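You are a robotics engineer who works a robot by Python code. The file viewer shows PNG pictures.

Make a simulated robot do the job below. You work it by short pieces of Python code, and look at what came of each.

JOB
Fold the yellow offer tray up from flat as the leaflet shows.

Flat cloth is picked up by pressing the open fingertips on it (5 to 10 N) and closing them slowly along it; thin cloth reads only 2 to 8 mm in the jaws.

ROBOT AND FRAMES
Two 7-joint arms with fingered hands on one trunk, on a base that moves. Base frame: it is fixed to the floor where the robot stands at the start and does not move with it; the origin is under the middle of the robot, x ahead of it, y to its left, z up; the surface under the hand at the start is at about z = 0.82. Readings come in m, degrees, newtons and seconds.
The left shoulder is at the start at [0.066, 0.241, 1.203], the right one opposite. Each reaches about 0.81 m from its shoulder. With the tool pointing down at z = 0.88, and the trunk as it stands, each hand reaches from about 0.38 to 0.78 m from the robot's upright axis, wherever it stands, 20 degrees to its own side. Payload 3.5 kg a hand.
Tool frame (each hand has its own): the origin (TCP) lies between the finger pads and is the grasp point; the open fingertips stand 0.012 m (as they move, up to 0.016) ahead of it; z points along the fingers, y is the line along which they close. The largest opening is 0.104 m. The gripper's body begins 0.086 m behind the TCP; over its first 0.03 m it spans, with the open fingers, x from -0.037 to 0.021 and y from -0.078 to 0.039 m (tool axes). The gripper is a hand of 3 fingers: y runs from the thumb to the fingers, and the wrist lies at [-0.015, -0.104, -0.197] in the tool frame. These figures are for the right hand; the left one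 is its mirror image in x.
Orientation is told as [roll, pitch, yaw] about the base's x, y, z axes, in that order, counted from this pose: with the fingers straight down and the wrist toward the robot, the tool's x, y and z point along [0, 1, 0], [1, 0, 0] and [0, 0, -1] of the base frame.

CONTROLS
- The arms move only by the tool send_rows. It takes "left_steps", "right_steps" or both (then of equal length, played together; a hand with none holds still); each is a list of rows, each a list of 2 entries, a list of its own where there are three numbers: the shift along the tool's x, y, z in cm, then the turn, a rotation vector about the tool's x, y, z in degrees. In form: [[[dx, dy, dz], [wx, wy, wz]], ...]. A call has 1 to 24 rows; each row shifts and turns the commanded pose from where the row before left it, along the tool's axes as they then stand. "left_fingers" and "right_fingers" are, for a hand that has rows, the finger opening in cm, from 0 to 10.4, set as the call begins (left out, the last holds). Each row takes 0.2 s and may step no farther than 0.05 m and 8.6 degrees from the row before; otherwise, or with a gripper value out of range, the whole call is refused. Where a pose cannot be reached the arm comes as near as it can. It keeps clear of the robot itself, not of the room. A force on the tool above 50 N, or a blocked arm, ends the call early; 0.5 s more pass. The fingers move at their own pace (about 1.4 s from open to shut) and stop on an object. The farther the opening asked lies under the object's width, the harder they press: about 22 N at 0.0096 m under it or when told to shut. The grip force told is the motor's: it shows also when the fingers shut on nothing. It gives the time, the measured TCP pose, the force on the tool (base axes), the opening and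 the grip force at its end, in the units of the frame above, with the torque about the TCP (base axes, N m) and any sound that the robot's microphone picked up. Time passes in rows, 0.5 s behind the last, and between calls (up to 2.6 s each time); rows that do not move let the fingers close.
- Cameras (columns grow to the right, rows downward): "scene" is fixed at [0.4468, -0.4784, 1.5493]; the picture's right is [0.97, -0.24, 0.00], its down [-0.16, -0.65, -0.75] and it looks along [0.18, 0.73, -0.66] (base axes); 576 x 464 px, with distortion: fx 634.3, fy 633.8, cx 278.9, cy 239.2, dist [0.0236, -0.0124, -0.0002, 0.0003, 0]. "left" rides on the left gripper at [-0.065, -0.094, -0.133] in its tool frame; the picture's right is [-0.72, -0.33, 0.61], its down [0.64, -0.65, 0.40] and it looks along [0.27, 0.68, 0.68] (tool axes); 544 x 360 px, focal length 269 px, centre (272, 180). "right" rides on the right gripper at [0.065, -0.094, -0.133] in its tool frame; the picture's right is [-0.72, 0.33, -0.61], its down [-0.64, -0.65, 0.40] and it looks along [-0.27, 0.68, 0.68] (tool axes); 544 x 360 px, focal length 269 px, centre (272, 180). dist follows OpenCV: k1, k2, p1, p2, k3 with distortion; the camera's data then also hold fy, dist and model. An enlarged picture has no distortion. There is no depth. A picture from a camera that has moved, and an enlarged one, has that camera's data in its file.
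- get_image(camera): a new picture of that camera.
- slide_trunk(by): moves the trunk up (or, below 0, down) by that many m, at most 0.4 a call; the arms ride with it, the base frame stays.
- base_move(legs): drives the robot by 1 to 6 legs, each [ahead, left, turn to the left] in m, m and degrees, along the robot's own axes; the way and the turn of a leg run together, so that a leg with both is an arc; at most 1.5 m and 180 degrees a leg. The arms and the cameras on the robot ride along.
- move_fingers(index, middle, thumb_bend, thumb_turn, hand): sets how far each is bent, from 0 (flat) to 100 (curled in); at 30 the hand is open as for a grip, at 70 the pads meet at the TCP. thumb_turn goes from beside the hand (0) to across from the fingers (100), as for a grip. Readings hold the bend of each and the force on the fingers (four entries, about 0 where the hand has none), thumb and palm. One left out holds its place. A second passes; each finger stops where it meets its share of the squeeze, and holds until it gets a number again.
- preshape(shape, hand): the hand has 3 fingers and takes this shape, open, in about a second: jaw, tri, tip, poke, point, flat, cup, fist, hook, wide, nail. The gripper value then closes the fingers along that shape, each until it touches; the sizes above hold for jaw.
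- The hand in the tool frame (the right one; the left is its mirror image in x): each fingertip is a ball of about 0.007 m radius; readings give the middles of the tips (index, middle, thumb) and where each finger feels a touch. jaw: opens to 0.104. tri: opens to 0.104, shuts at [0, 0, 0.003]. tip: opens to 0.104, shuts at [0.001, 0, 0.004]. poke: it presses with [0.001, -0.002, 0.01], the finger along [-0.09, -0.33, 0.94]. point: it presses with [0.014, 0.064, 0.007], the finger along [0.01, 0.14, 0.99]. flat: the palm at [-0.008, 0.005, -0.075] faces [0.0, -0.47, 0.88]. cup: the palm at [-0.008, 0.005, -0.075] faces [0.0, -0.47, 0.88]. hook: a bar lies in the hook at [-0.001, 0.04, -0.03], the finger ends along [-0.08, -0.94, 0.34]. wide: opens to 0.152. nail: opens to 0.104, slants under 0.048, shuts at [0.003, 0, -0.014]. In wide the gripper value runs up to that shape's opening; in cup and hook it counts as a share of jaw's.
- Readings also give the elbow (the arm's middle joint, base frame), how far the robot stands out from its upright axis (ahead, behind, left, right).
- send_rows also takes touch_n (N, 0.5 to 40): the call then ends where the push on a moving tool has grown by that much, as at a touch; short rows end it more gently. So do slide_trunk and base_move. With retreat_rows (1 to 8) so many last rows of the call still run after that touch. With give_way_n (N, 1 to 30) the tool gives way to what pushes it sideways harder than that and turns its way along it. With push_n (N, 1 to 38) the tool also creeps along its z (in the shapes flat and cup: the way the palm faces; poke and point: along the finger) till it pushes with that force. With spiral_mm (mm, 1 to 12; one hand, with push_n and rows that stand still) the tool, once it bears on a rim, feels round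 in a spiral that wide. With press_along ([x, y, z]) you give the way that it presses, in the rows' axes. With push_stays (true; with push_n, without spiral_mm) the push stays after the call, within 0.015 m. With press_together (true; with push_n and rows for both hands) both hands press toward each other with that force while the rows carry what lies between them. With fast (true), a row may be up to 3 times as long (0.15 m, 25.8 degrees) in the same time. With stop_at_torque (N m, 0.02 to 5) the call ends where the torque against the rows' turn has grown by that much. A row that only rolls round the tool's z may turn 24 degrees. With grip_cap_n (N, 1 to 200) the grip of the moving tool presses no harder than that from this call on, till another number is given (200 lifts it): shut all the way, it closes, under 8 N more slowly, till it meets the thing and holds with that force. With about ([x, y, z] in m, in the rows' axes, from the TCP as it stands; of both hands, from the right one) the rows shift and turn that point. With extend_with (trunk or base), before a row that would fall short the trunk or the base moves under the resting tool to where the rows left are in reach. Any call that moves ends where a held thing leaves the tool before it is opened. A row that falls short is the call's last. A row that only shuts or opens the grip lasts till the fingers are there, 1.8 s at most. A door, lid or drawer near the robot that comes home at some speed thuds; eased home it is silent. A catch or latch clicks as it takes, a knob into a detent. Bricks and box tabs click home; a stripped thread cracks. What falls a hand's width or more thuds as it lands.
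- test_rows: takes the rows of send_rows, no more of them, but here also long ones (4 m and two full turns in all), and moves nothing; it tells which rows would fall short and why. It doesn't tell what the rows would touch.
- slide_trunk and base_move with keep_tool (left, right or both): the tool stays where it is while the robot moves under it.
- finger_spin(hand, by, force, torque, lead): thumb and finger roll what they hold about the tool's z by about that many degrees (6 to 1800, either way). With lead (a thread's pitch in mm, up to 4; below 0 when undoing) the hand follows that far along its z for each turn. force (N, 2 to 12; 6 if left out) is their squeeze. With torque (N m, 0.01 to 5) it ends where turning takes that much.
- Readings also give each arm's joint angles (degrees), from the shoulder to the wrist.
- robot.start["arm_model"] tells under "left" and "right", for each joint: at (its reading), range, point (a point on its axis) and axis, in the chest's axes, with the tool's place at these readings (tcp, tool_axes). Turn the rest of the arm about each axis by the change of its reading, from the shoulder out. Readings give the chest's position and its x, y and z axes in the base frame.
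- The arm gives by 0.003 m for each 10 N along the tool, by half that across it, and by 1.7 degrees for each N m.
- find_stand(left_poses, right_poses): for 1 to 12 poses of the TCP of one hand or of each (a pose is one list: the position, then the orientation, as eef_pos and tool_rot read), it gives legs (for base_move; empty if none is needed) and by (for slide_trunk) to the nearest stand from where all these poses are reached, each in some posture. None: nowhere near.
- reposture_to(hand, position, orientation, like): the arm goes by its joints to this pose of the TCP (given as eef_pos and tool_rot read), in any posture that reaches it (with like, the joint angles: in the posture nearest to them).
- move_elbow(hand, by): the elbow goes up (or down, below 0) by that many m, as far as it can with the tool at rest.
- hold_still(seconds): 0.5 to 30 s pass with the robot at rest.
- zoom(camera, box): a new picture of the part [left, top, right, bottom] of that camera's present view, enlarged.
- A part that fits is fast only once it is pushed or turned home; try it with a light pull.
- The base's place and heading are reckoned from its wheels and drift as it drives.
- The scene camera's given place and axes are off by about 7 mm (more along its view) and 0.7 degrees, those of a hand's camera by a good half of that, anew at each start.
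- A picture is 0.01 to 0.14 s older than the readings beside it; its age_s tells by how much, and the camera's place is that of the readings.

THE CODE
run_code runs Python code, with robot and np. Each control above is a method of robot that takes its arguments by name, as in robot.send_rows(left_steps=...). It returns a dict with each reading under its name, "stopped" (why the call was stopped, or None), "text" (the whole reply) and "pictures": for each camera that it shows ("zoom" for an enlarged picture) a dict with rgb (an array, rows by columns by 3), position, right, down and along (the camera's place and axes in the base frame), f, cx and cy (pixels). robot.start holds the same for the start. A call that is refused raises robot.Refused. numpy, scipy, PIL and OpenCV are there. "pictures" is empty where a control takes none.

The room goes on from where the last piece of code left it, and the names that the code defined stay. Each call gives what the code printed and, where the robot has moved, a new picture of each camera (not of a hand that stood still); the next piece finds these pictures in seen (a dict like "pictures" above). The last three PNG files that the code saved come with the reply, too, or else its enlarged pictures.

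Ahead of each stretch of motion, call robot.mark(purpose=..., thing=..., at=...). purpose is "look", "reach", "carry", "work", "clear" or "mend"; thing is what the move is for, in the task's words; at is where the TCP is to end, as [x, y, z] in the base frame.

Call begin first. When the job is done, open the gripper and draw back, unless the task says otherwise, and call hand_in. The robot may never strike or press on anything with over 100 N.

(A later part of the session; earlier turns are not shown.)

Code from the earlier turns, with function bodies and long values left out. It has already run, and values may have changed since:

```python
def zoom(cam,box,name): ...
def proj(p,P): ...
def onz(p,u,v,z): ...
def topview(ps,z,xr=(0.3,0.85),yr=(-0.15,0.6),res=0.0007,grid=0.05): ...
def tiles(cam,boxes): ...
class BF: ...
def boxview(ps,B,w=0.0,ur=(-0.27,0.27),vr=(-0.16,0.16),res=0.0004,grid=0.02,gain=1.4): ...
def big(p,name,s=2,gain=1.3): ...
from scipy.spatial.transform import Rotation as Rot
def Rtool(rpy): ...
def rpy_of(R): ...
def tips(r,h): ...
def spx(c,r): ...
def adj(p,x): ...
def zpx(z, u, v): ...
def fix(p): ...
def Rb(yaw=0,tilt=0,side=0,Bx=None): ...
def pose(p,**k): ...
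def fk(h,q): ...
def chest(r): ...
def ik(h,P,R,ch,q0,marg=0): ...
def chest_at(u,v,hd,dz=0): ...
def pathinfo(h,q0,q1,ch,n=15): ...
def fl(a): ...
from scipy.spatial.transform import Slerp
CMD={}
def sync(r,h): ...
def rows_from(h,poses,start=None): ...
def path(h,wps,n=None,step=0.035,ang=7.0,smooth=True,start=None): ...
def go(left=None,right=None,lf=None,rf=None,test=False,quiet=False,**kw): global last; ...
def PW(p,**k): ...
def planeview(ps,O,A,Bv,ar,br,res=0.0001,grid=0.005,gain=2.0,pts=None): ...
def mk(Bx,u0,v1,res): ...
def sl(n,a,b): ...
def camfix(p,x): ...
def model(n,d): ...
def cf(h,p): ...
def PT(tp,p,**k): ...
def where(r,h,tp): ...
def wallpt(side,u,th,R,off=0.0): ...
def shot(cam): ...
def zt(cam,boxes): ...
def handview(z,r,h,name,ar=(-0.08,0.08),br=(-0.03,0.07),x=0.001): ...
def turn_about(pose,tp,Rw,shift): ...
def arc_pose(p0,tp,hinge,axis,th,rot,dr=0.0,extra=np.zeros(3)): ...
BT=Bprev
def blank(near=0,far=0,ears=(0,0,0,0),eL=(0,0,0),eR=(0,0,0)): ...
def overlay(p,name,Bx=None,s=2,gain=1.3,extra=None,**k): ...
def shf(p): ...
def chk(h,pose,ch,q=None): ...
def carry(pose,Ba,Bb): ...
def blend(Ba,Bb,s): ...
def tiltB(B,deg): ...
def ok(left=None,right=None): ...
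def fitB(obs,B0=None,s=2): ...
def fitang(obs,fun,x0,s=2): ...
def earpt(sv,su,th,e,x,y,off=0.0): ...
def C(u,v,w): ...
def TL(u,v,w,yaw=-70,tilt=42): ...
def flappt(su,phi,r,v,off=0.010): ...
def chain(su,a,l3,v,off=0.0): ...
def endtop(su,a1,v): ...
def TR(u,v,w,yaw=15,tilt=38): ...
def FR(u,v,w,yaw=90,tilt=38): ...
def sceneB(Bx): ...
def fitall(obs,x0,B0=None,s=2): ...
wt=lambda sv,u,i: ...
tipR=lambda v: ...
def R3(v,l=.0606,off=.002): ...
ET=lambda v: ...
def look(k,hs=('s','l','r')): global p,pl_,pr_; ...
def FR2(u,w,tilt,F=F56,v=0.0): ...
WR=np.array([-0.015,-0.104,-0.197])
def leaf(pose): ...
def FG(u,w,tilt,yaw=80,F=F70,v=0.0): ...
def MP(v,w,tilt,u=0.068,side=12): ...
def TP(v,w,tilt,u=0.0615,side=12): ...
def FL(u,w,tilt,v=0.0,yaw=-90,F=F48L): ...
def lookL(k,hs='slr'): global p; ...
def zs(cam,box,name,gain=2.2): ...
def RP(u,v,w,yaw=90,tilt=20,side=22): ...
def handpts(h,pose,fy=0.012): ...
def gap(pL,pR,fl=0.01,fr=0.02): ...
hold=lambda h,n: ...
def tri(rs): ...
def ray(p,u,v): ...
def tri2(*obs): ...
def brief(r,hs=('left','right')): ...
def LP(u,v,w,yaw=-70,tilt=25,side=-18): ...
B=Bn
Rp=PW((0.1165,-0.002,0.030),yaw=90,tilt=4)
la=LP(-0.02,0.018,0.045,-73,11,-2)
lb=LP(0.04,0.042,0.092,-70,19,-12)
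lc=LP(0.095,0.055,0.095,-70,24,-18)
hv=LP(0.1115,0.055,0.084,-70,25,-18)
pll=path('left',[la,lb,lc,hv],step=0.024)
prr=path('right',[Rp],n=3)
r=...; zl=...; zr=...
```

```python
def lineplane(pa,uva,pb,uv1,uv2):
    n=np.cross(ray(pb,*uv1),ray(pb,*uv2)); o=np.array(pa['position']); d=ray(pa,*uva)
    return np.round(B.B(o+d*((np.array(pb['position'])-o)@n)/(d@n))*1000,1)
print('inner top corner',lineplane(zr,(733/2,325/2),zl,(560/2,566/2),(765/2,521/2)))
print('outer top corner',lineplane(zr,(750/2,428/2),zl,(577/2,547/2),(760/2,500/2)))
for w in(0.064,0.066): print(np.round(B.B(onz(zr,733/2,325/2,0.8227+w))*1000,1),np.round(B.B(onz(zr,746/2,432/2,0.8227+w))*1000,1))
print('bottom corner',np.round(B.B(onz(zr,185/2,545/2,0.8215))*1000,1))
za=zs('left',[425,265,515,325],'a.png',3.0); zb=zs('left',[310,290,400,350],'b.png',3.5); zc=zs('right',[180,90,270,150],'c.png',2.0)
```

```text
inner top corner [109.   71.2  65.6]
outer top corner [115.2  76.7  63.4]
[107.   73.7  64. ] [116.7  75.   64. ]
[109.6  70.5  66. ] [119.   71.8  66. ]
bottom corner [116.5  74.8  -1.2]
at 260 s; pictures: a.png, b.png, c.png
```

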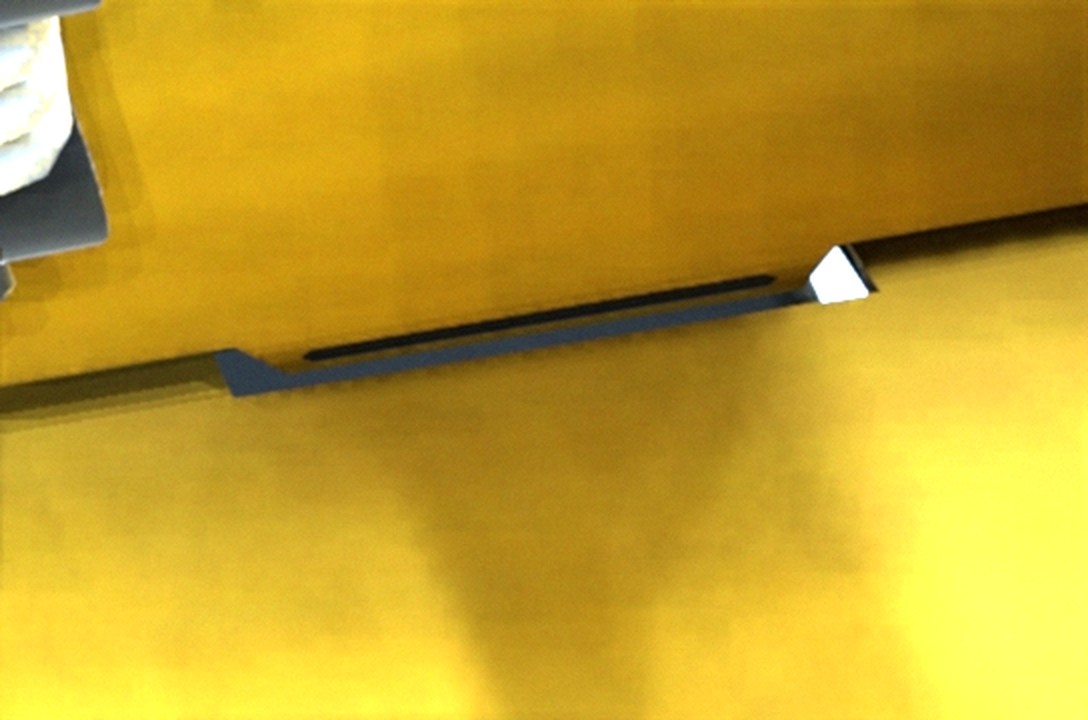

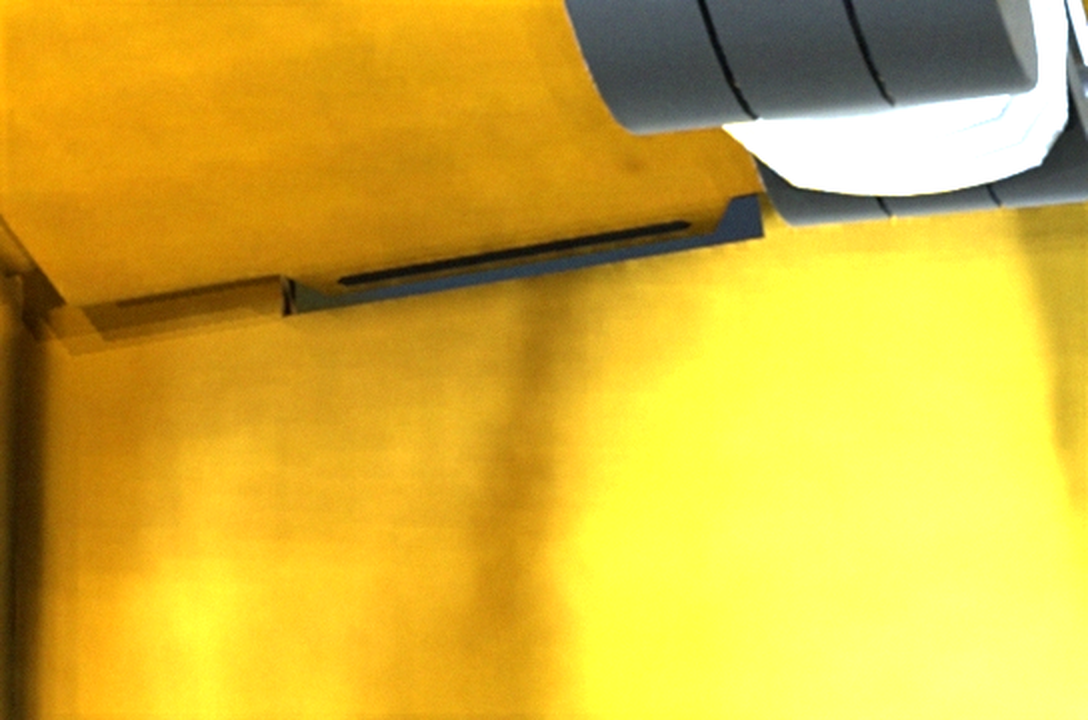

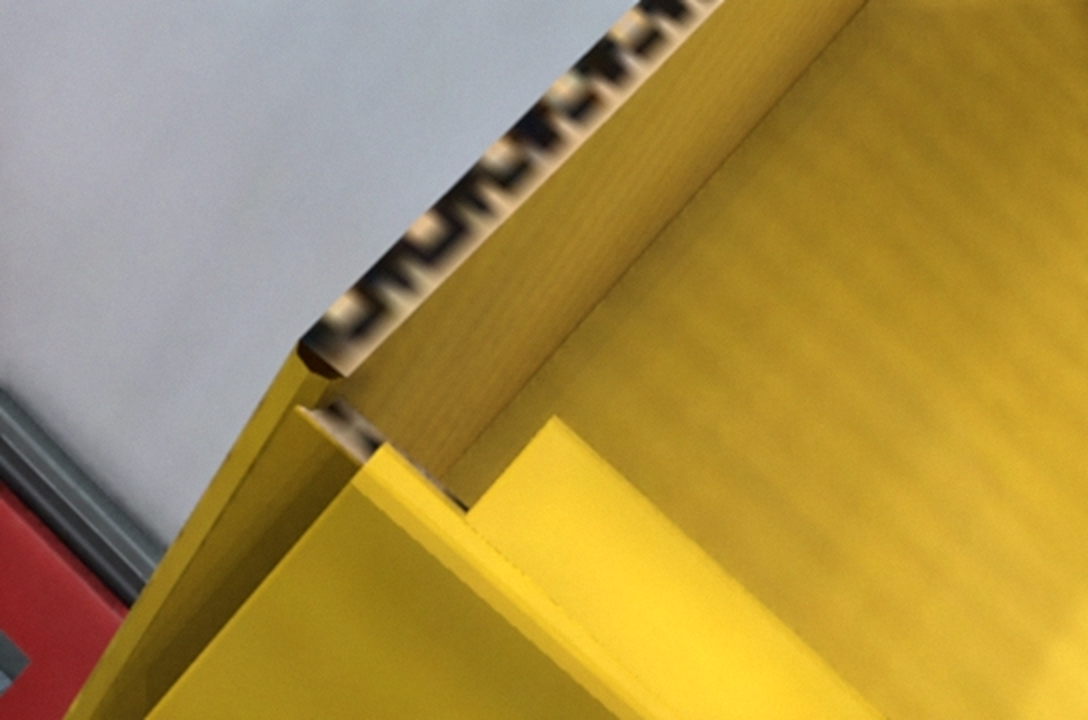

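```python
prr=path('right',[PW((0.1165,-0.002,0.0265),yaw=90,tilt=4)],n=2)
Lw=[(0.110,0.080),(0.109,0.076),(0.109,0.073),(0.1088,0.071),(0.1083,0.069),(0.1078,0.067),(0.1072,0.065),(0.1066,0.063),(0.106,0.061),(0.1055,0.059)]
pll=[LP(u,0.054,w) for u,w in Lw]
robot.mark(purpose='work',thing='top of the right end wall (press its tabs into the slots)',at=[float(x) for x in LP(0.110,0.054,0.07)[0]])
if ok(pll,prr):
    r=go(right=prr,rf=0.0,grip_cap_n=10,quiet=True); print(r['stopped'],[l for l in r['text'].split('\n') if 'heard' in l])
    prr=[PW((0.1165,-0.002,w),yaw=90,tilt=4) for w in [0.0265]*6+list(np.linspace(0.025,0.0135,8))]
    if ok(pll,prr):
        r=go(pll,prr,touch_n=26); print(r['left_fingertips'])
        za=zs('left',[415,240,505,300],'a.png',3.0); zb=zs('left',[300,265,390,325],'b.png',3.5); zc=zs('left',[200,200,544,360],'c.png',2.4)
```

```text
None []
t 263.8 stopped: None
left tcp [105.5  56.   70.9] rot [-18.1, -25.5, -50.6] F(box) [-0.1 -2.6 18.1] w 0.0002 g 0.1 poke ff [17.6, 0.0, 0.0, 0.0, 0.1, 0.0]
   tips [[109.0, 54.3, 68.1], [77.3, 70.1, 107.1], [84.3, 54.4, 106.4]] q [38.0, 12.0, -27.0, 84.0, 74.0, -63.0, -36.0] elb [-0.24 -0.15  0.14]
right tcp [115.9  -0.5  21.3] rot [-0.2, -4.3, 109.3] F(box) [ 1.9  0.4 11.6] w 0.0094 g 9.9 jaw ff [6.2, 1.4, 0.0, 0.0, 9.4, 0.1]
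   tips [[104.7, -6.1, 17.9], [102.7, 10.4, 19.1], [123.3, -0.5, 19.1]] q [89.0, 25.0, -112.0, 82.0, -51.0, 40.0, 110.0] elb [ 0.4  -0.17  0.33]
   | left_touch: [[0.003, 0.0043, 0.0101], -, -]
   | right_touch: [[0.0062, 0.0073, 0.003], [-0.011, 0.0067, 0.0021], [-0.0002, -0.0031, 0.0035]]
   | heard: click, click
   | stops so far: 1
[[-0.0015, 0.0013, 0.0044], [0.0087, -0.004, -0.047], [-0.0072, -0.0032, -0.0406]]
at 264 s; pictures: scene, right, left, a.png, b.png, c.png
```

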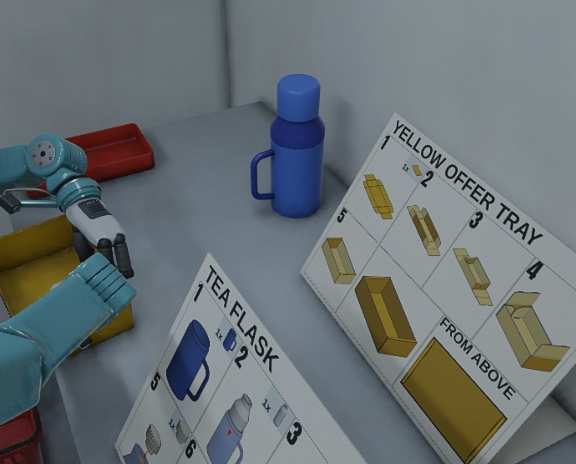

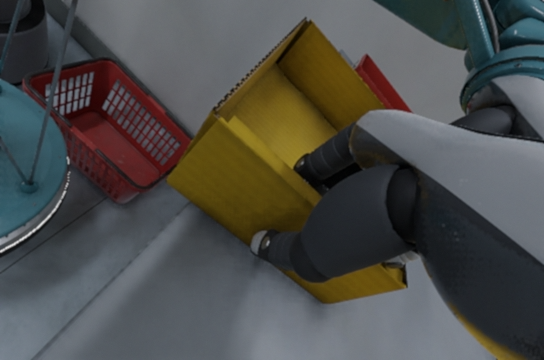

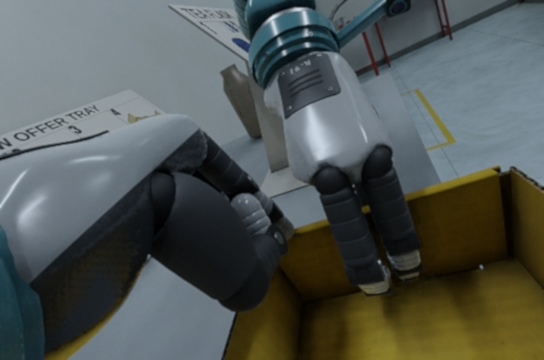

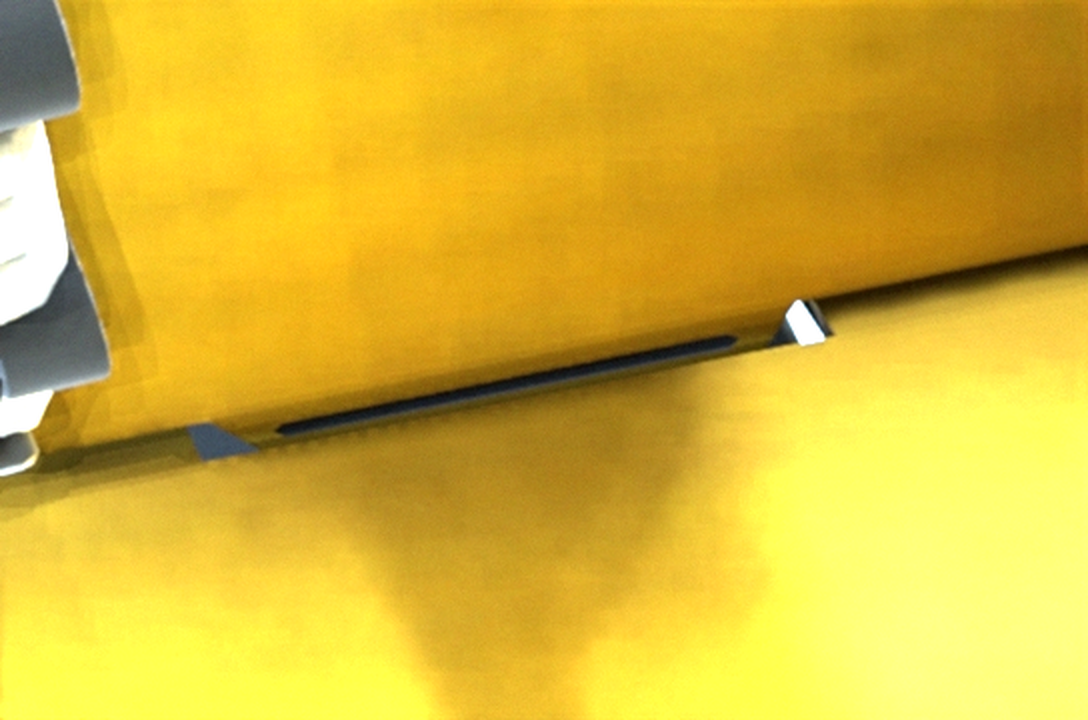

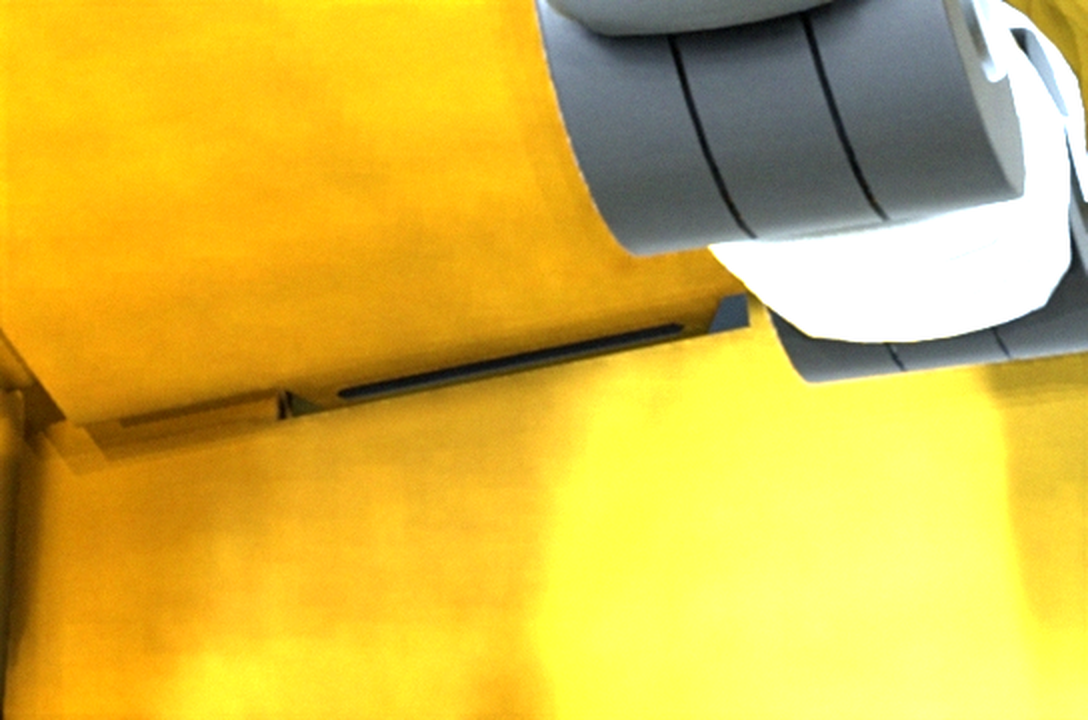

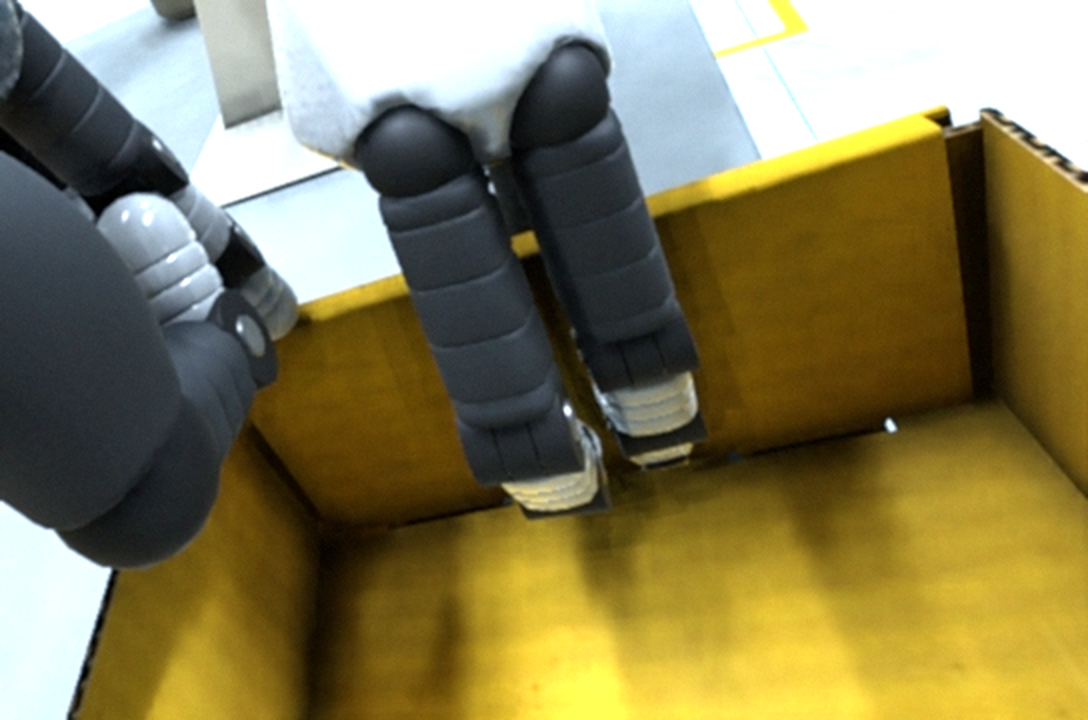

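```python
print('tray in table frame',np.round(BT.B(B.c),3),B.ang-BT.ang)
B2=BF(BT.W((-0.025,-0.138,0))[:2],BT.ang,0.8227)
Pl,Rl=CMD['left']
la=LP(0.106,0.054,0.088); lb=LP(0.06,0.04,0.125,-68,22,-14); lc=PW((-0.13,-0.02,0.19),yaw=-55,tilt=12)
pll=path('left',[la],n=2)+path('left',[lb,lc],n=11,start=la)
r0=PW((0.1165,-0.001,0.0195),yaw=90,tilt=4); r1=carry(r0,B,B2)
s=np.linspace(0,1,10)[1:]; s=s*s*(3-2*s)
sl=Slerp([0,1],Rot.from_matrix([r0[1],r1[1]]))
prr=path('right',[r0],n=2)+[r0]*2+[(r0[0]+(r1[0]-r0[0])*x,sl(x).as_matrix()) for x in s]
print([gap(a,b,0.004,0.011) for a,b in zip(pll,prr)],np.round(BT.B(r1[0]+r1[1]@WR),3))
if ok(pll,prr):
    robot.mark(purpose='carry',thing='yellow offer tray (fully onto the table)',at=[float(x) for x in r1[0]])
    r=go(pll,prr,rf=0.0,grip_cap_n=18)
    zsn=zs('scene',[0,170,220,390],'a.png',1.8); zl=zs('left',[0,0,544,360],'b.png',1.8); zr=zs('right',[0,0,544,360],'c.png',1.8)
```

```text
tray in table frame [-0.006 -0.199  0.   ] 6.839050018177721
[17, 12, 4, 10, 22, 39, 58, 79, 100, 124, 148, 172, 196] [ 0.209 -0.124  0.209]
t 267.0 stopped: None
left tcp [-130.   -19.7  189.9] rot [0.0, -12.1, -35.5] F(box) [ 0.4 -0.3  0.1] w 0.0002 g 0.0 poke ff [0.1, 0.0, 0.0, 0.0, 0.1, 0.1]
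   tips [[-129.2, -21.4, 187.1], [-146.2, -20.5, 235.0], [-135.4, -32.2, 228.9]] q [19.0, 48.0, 1.0, 141.0, 68.0, -82.0, 4.0] elb [-0.43 -0.22  0.19]
right tcp [103.   48.   21.8] rot [0.2, -4.3, 102.6] F(box) [-0.5 -0.7  2.3] w 0.0085 g 18.0 jaw ff [10.7, 4.9, 0.0, 0.0, 15.7, 0.0]
   tips [[91.3, 43.5, 19.1], [92.0, 59.5, 18.5], [110.1, 46.4, 19.3]] q [88.0, 18.0, -110.0, 70.0, -48.0, 41.0, 112.0] elb [ 0.37 -0.16  0.32]
   | right_touch: [[0.0062, 0.0073, 0.0028], [-0.012, 0.0068, 0.0031], [0.0004, -0.0015, 0.0025]]
   | stops so far: 1
at 267 s; pictures: scene, right, left, a.png, b.png, c.png
```

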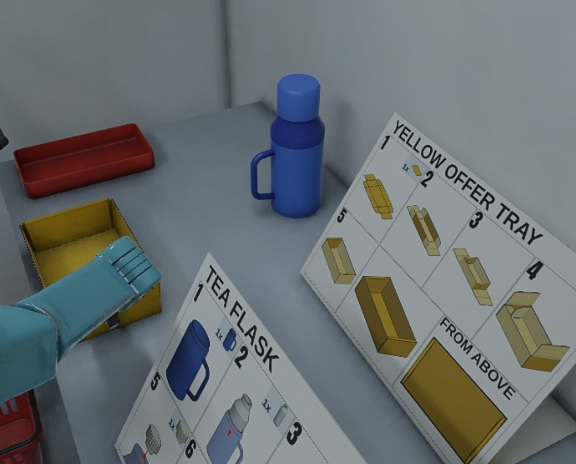

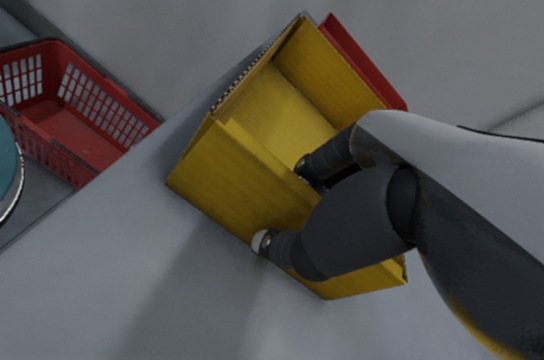

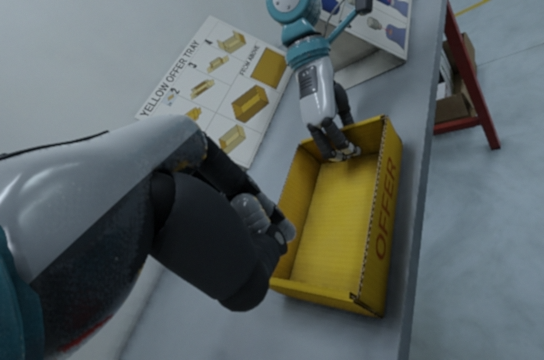

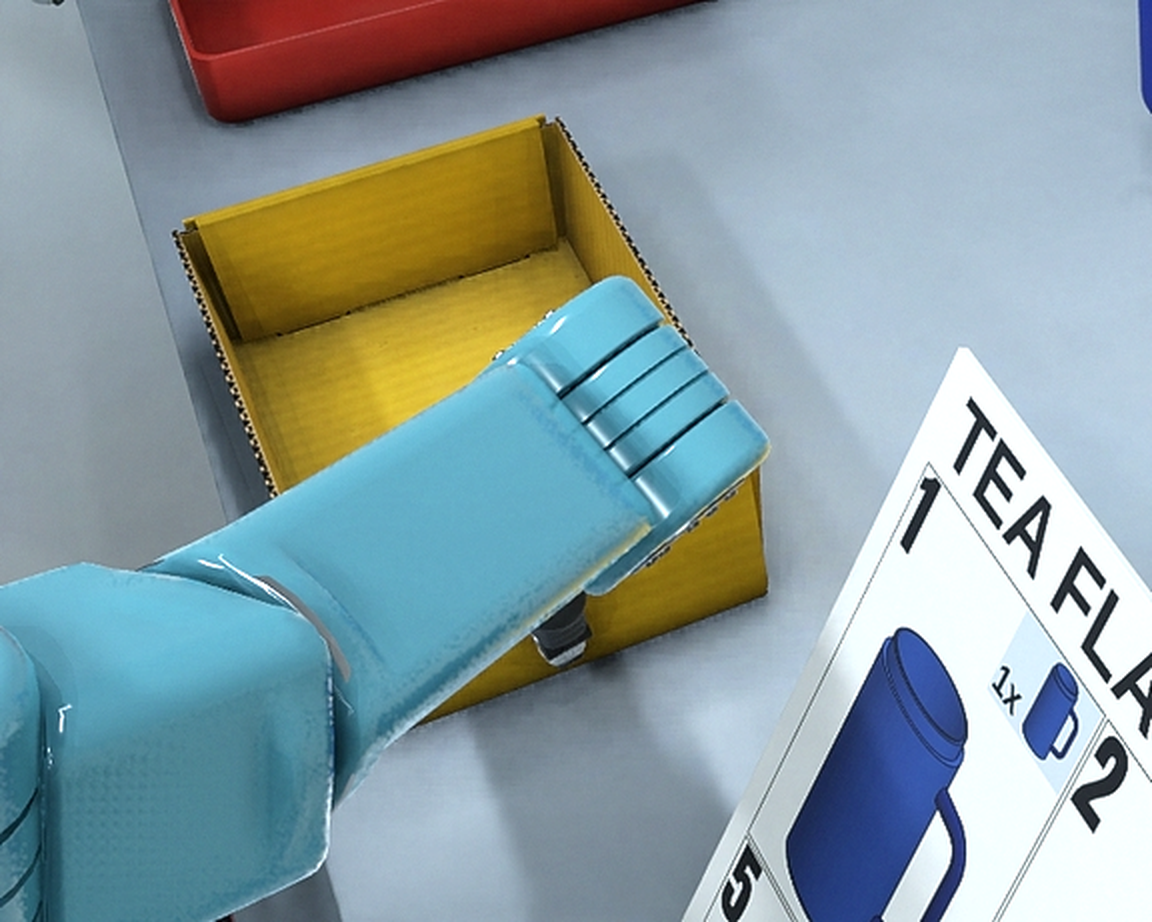

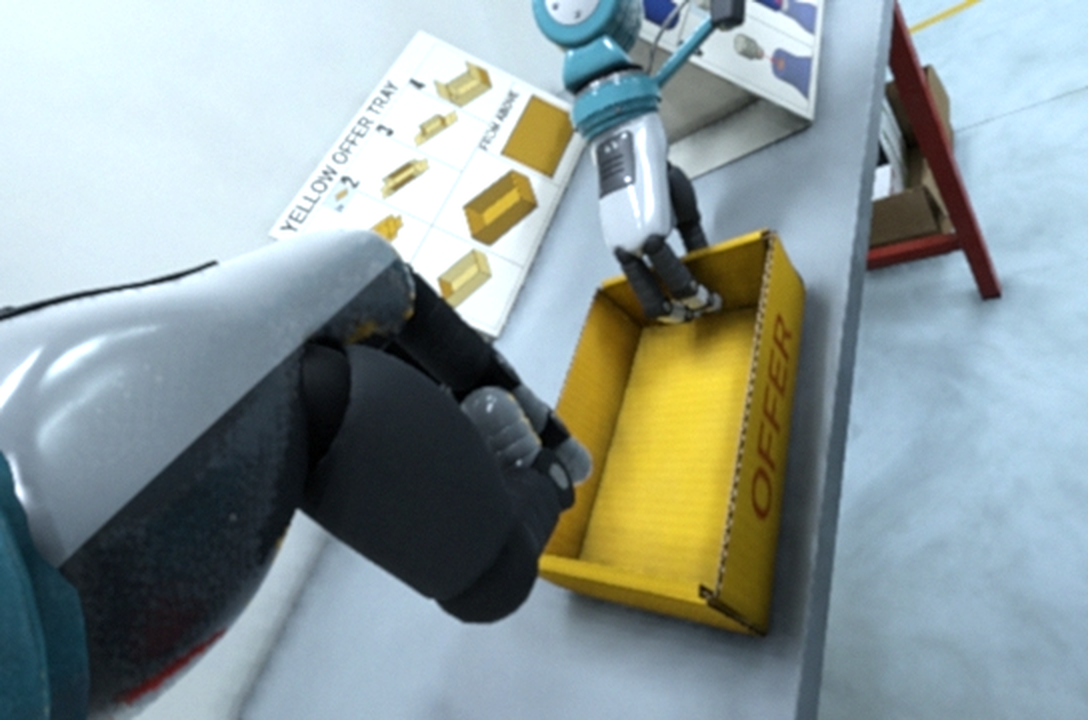

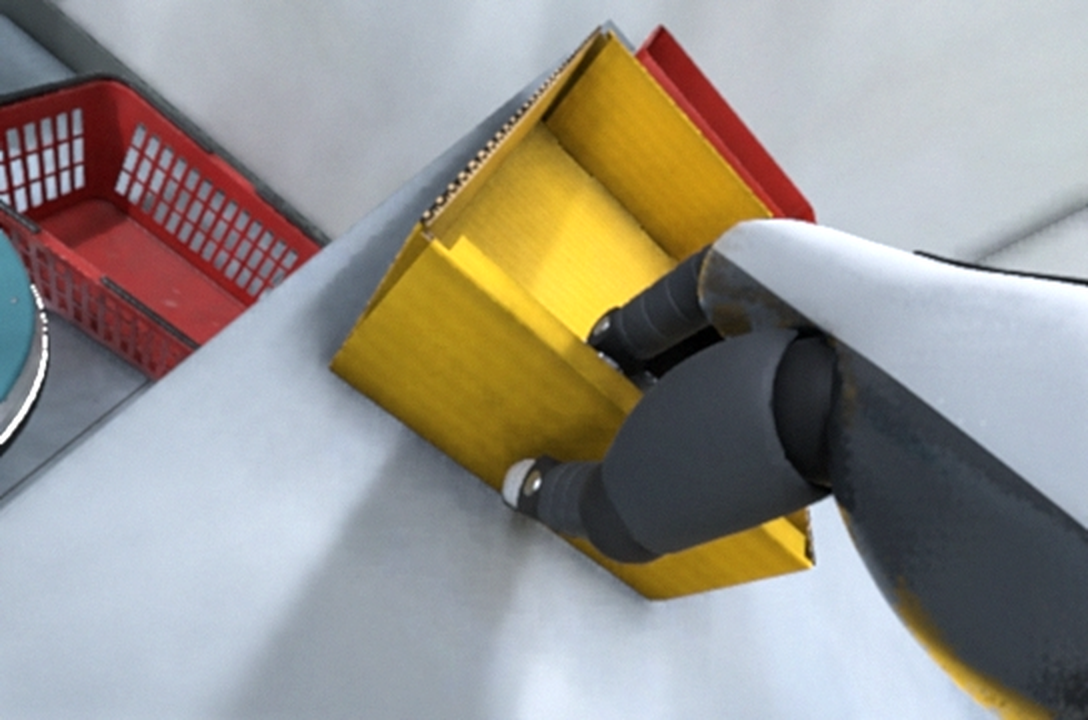

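```python
B=B2; Bs=sceneB(B)
Pr,Rr=CMD['right']
ra=(Pr+np.array([0,0,0.002]),Rr)
rb=PW((0.114,-0.001,0.092),yaw=90,tilt=4)
rc=PW((0.11,-0.04,0.135),yaw=82,tilt=7)
rd=PW((0.11,-0.15,0.18),yaw=58,tilt=12)
prr=[ra,ra]+path('right',[rb,rc,rd],start=ra,step=0.025)
print(len(prr),[np.round(BT.B(q[0]+q[1]@WR),3).tolist() for q in prr[::3]],min(gap(CMD['left'],q,0.004,0.03) for q in prr))
if ok(right=prr):
    robot.mark(purpose='clear',thing='yellow offer tray',at=[float(x) for x in rd[0]])
    r=go(right=prr,rf=4.5,grip_cap_n=200)
    zsn=zs('scene',[0,180,200,360],'a.png',1.8); zl=zs('left',[240,90,440,330],'b.png',1.8); zr=zs('right',[0,0,544,360],'c.png',1.8)
```

```text
12 [[0.209, -0.124, 0.211], [0.207, -0.124, 0.262], [0.213, -0.175, 0.316], [0.215, -0.275, 0.343]] 120
t 269.9 stopped: None
left tcp [-107.7  -96.5  189.8] rot [0.0, -12.0, -35.5] F(box) [-0.4 -0.2  1. ] w 0.0002 g 0.0 poke ff [0.0, 0.0, 0.0, 0.0, 0.1, 0.0]
   tips [[-106.7, -98.1, 187.0], [-123.7, -99.2, 234.9], [-111.5, -109.6, 228.8]] q [19.0, 48.0, 1.0, 141.0, 68.0, -82.0, 4.0] elb [-0.38 -0.33  0.19]
right tcp [ 110.  -149.5  182.8] rot [0.0, -12.1, 70.7] F(box) [-0.   0.3  0.1] w 0.0431 g 0.0 jaw ff [0.1, 0.0, 0.1, 0.1, 0.1, 0.0]
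   tips [[81.8, -139.1, 185.1], [90.3, -124.7, 184.8], [135.6, -163.2, 174.0]] q [145.0, 16.0, -146.0, 139.0, -13.0, -25.0, 138.0] elb [ 0.4  -0.25  0.58]
   | stops so far: 1
at 270 s; pictures: scene, right, a.png, b.png, c.png
```

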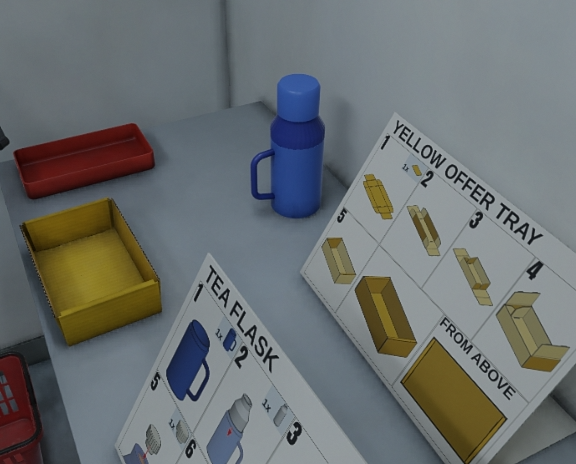

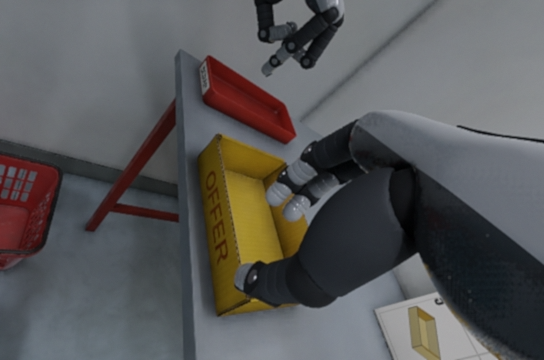

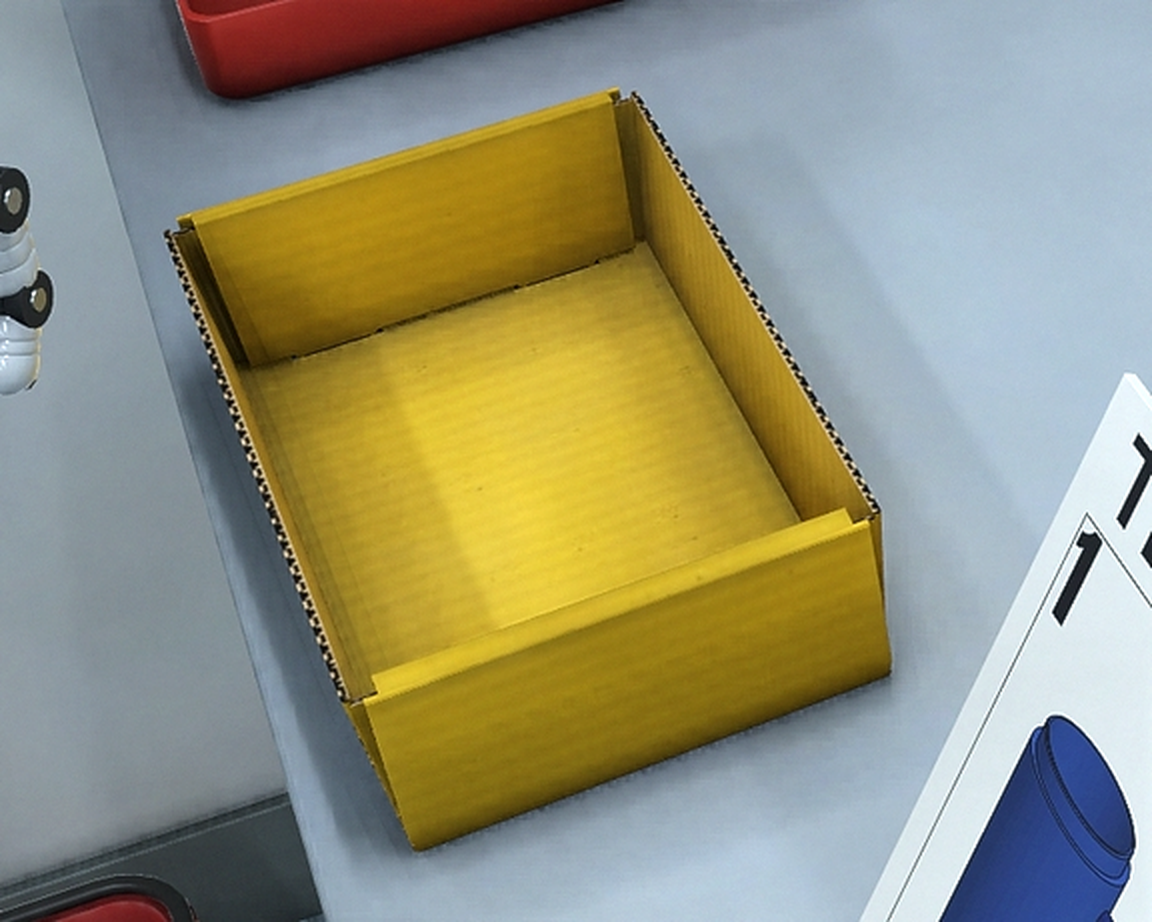

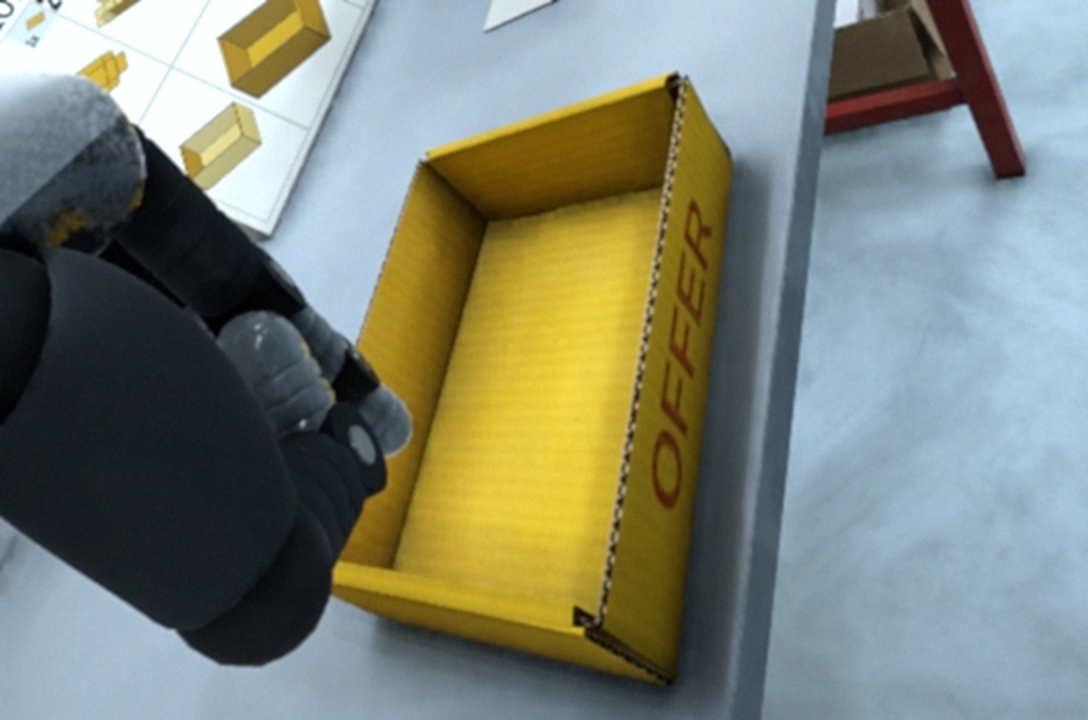

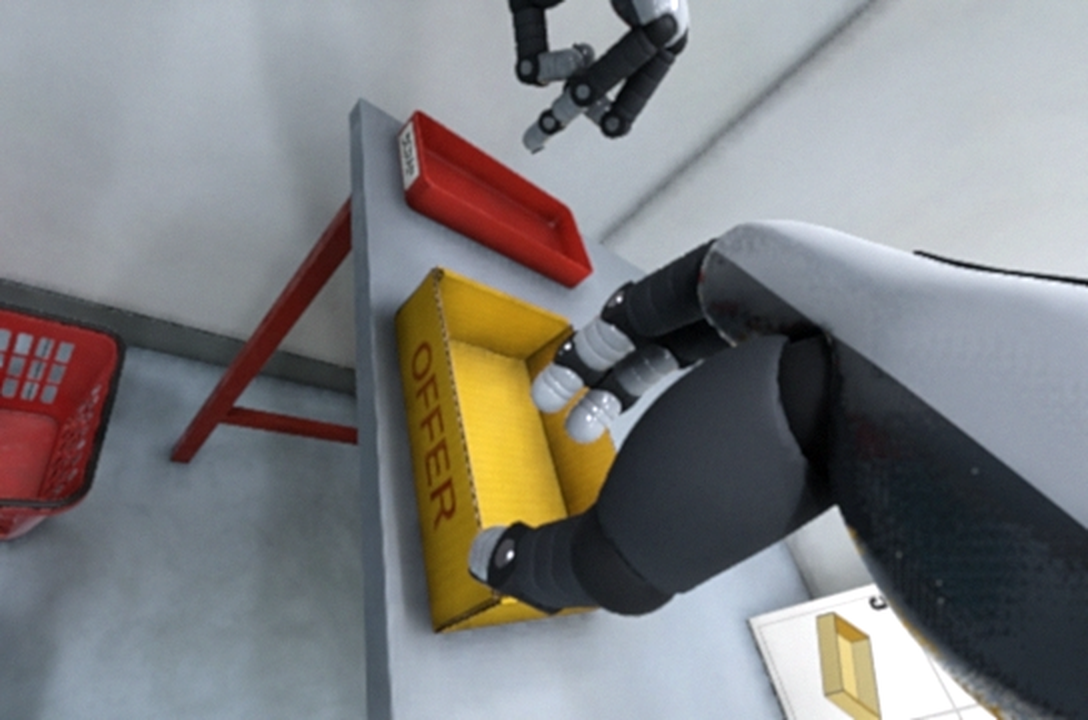

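```python
r=robot.hold_still(seconds=3); print([l for l in r['text'].split('\n') if 'heard' in l])
zsn=zs('scene',[0,180,200,360],'x.png',1.8)
obs=[(zsn,1,[(lambda x:np.array(wallpt(1,-0.1145,x[1],0.063)),(635,94)),(lambda x:np.array(wallpt(-1,-0.1145,x[0],0.063)),(168,233)),(lambda x:np.array(wallpt(1,0.1145,x[1],0.063)),(877,514)),(lambda x:np.array(wallpt(-1,0.1145,x[0],0.063)),(345,701)),
 ((0.119,0.072,-0.002),(890,673)),((0.119,-0.072,-0.002),(415,850)),((-0.1133,0.0698,0),(647,241)),
 (lambda x:chain(1,[x[2],0,0],-0.0065,0.072),(868,521)),(lambda x:chain(1,[x[2],0,0],-0.0065,-0.072),(365,699)),(lambda x:chain(-1,[x[3],0,0],-0.0065,0.072),(618,90)),(lambda x:chain(-1,[x[3],0,0],-0.0065,-0.072),(178,218))])]
Bf,a_=fitall(obs,[85,85,90,90]); print('centre in table frame',np.round(BT.B(Bf.c),3))
zs('scene',[28,215,128,265],'a.png',2.4); zs('left',[300,135,390,175],'b.png',2.8); zs('scene',[300,230,576,464],'c.png',1.5)
```

```text
[]
centre in old B [-1.3 -2.8  0. ] dang 2.56 angles [84.2 84.6 90.3 90.7] 
res [0, -2, -1, -4, -1, -2, 0, -1, 1, 5, 3, 5, -2, 1, -4, 2, 2, 0, 0, 0, 3, 0]
centre in table frame [-0.026 -0.141  0.   ]
at 273 s; pictures: scene, a.png, b.png, c.png
```

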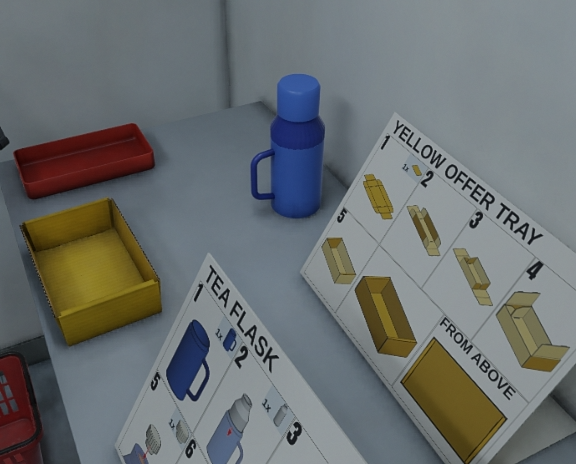

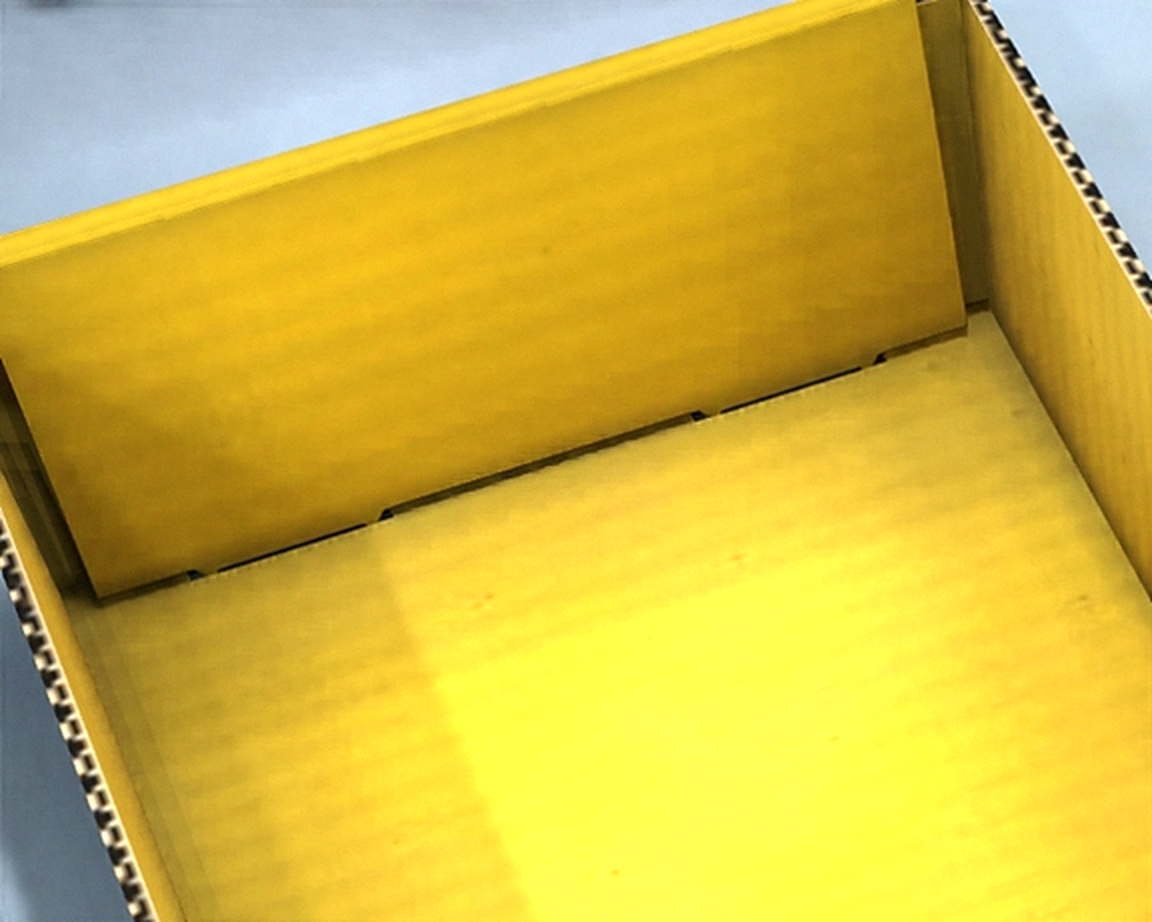

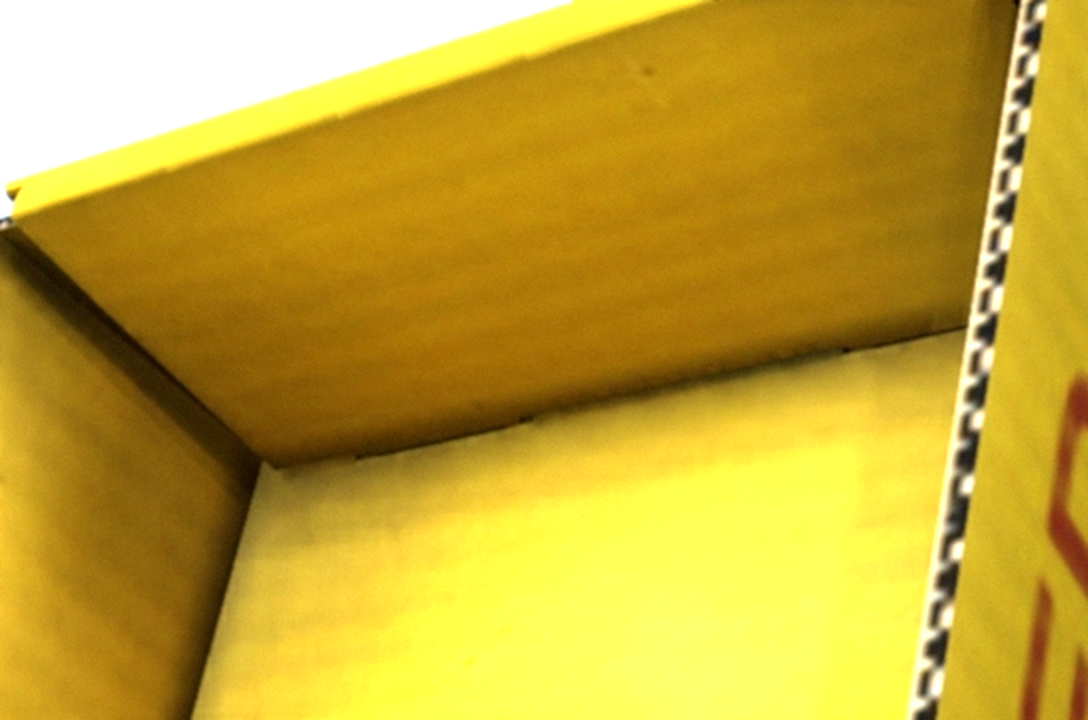

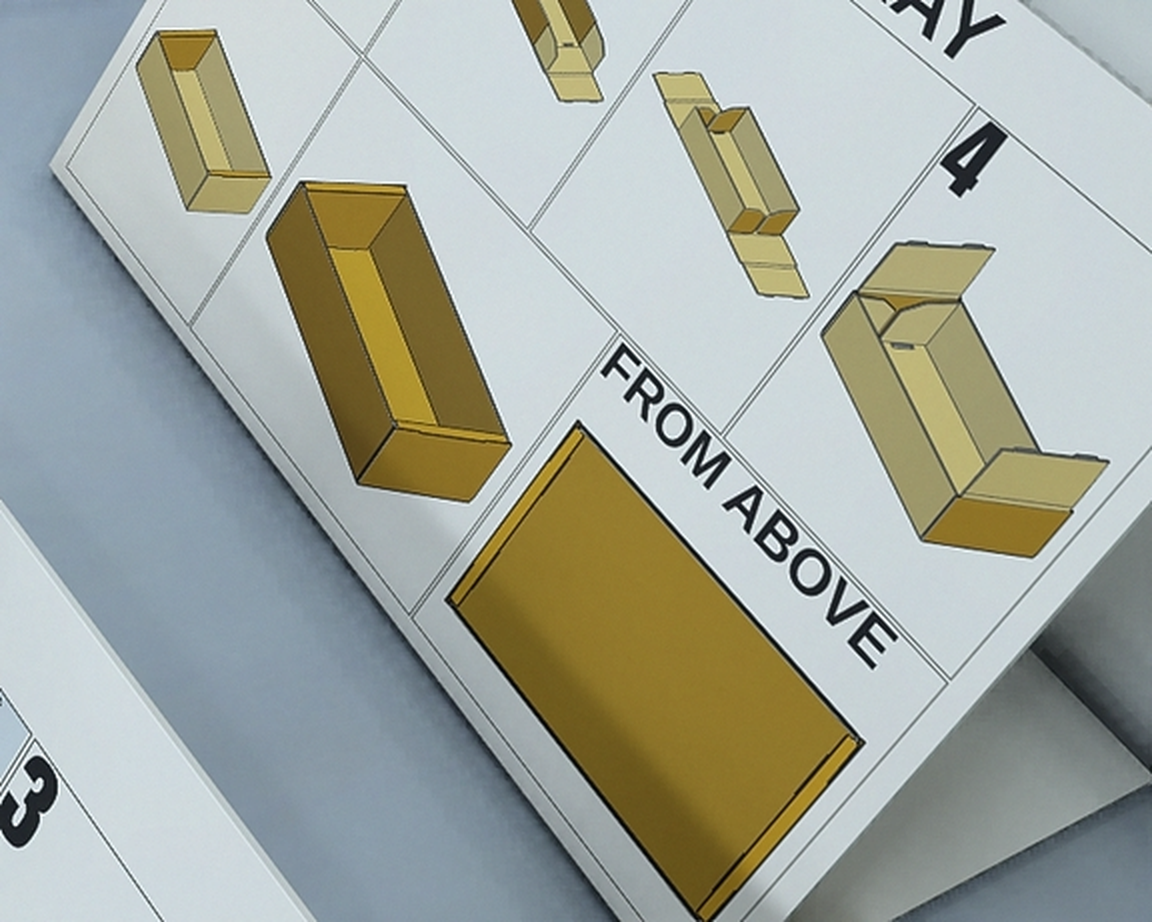

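```python
robot.mark(purpose='clear',thing='yellow offer tray',at=[float(x) for x in r['left_eef_pos']])
r=robot.preshape(shape='jaw',hand='left'); brief(r)
zs('scene',[0,110,260,370],'a.png',1.7)
```

```text
t 273.8 stopped: None
left tcp [-107.9  -96.8  189.8] rot [0.0, -12.0, -35.5] F(box) [0.4 0.1 0.7] w 0.0924 g 0.1 jaw ff [0.1, 0.0, 0.0, 0.0, 0.1, 0.0]
   tips [[-63.8, -63.0, 197.5], [-78.4, -55.6, 196.2], [-146.6, -132.7, 175.5]] q [19.0, 48.0, 1.0, 141.0, 68.0, -82.0, 4.0] elb [-0.38 -0.33  0.19]
right tcp [ 109.9 -149.9  183.1] rot [0.3, -12.1, 70.6] F(box) [-0.8 -0.7  0.2] w 0.0431 g 0.0 jaw ff [0.1, 0.0, 0.0, 0.1, 0.1, 0.0]
   tips [[81.7, -139.4, 185.5], [90.2, -125.0, 185.0], [135.4, -163.6, 174.3]] q [145.0, 16.0, -146.0, 139.0, -13.0, -24.0, 139.0] elb [ 0.4  -0.25  0.58]
   | stops so far: 1
at 275 s; pictures: scene, left, a.png
```

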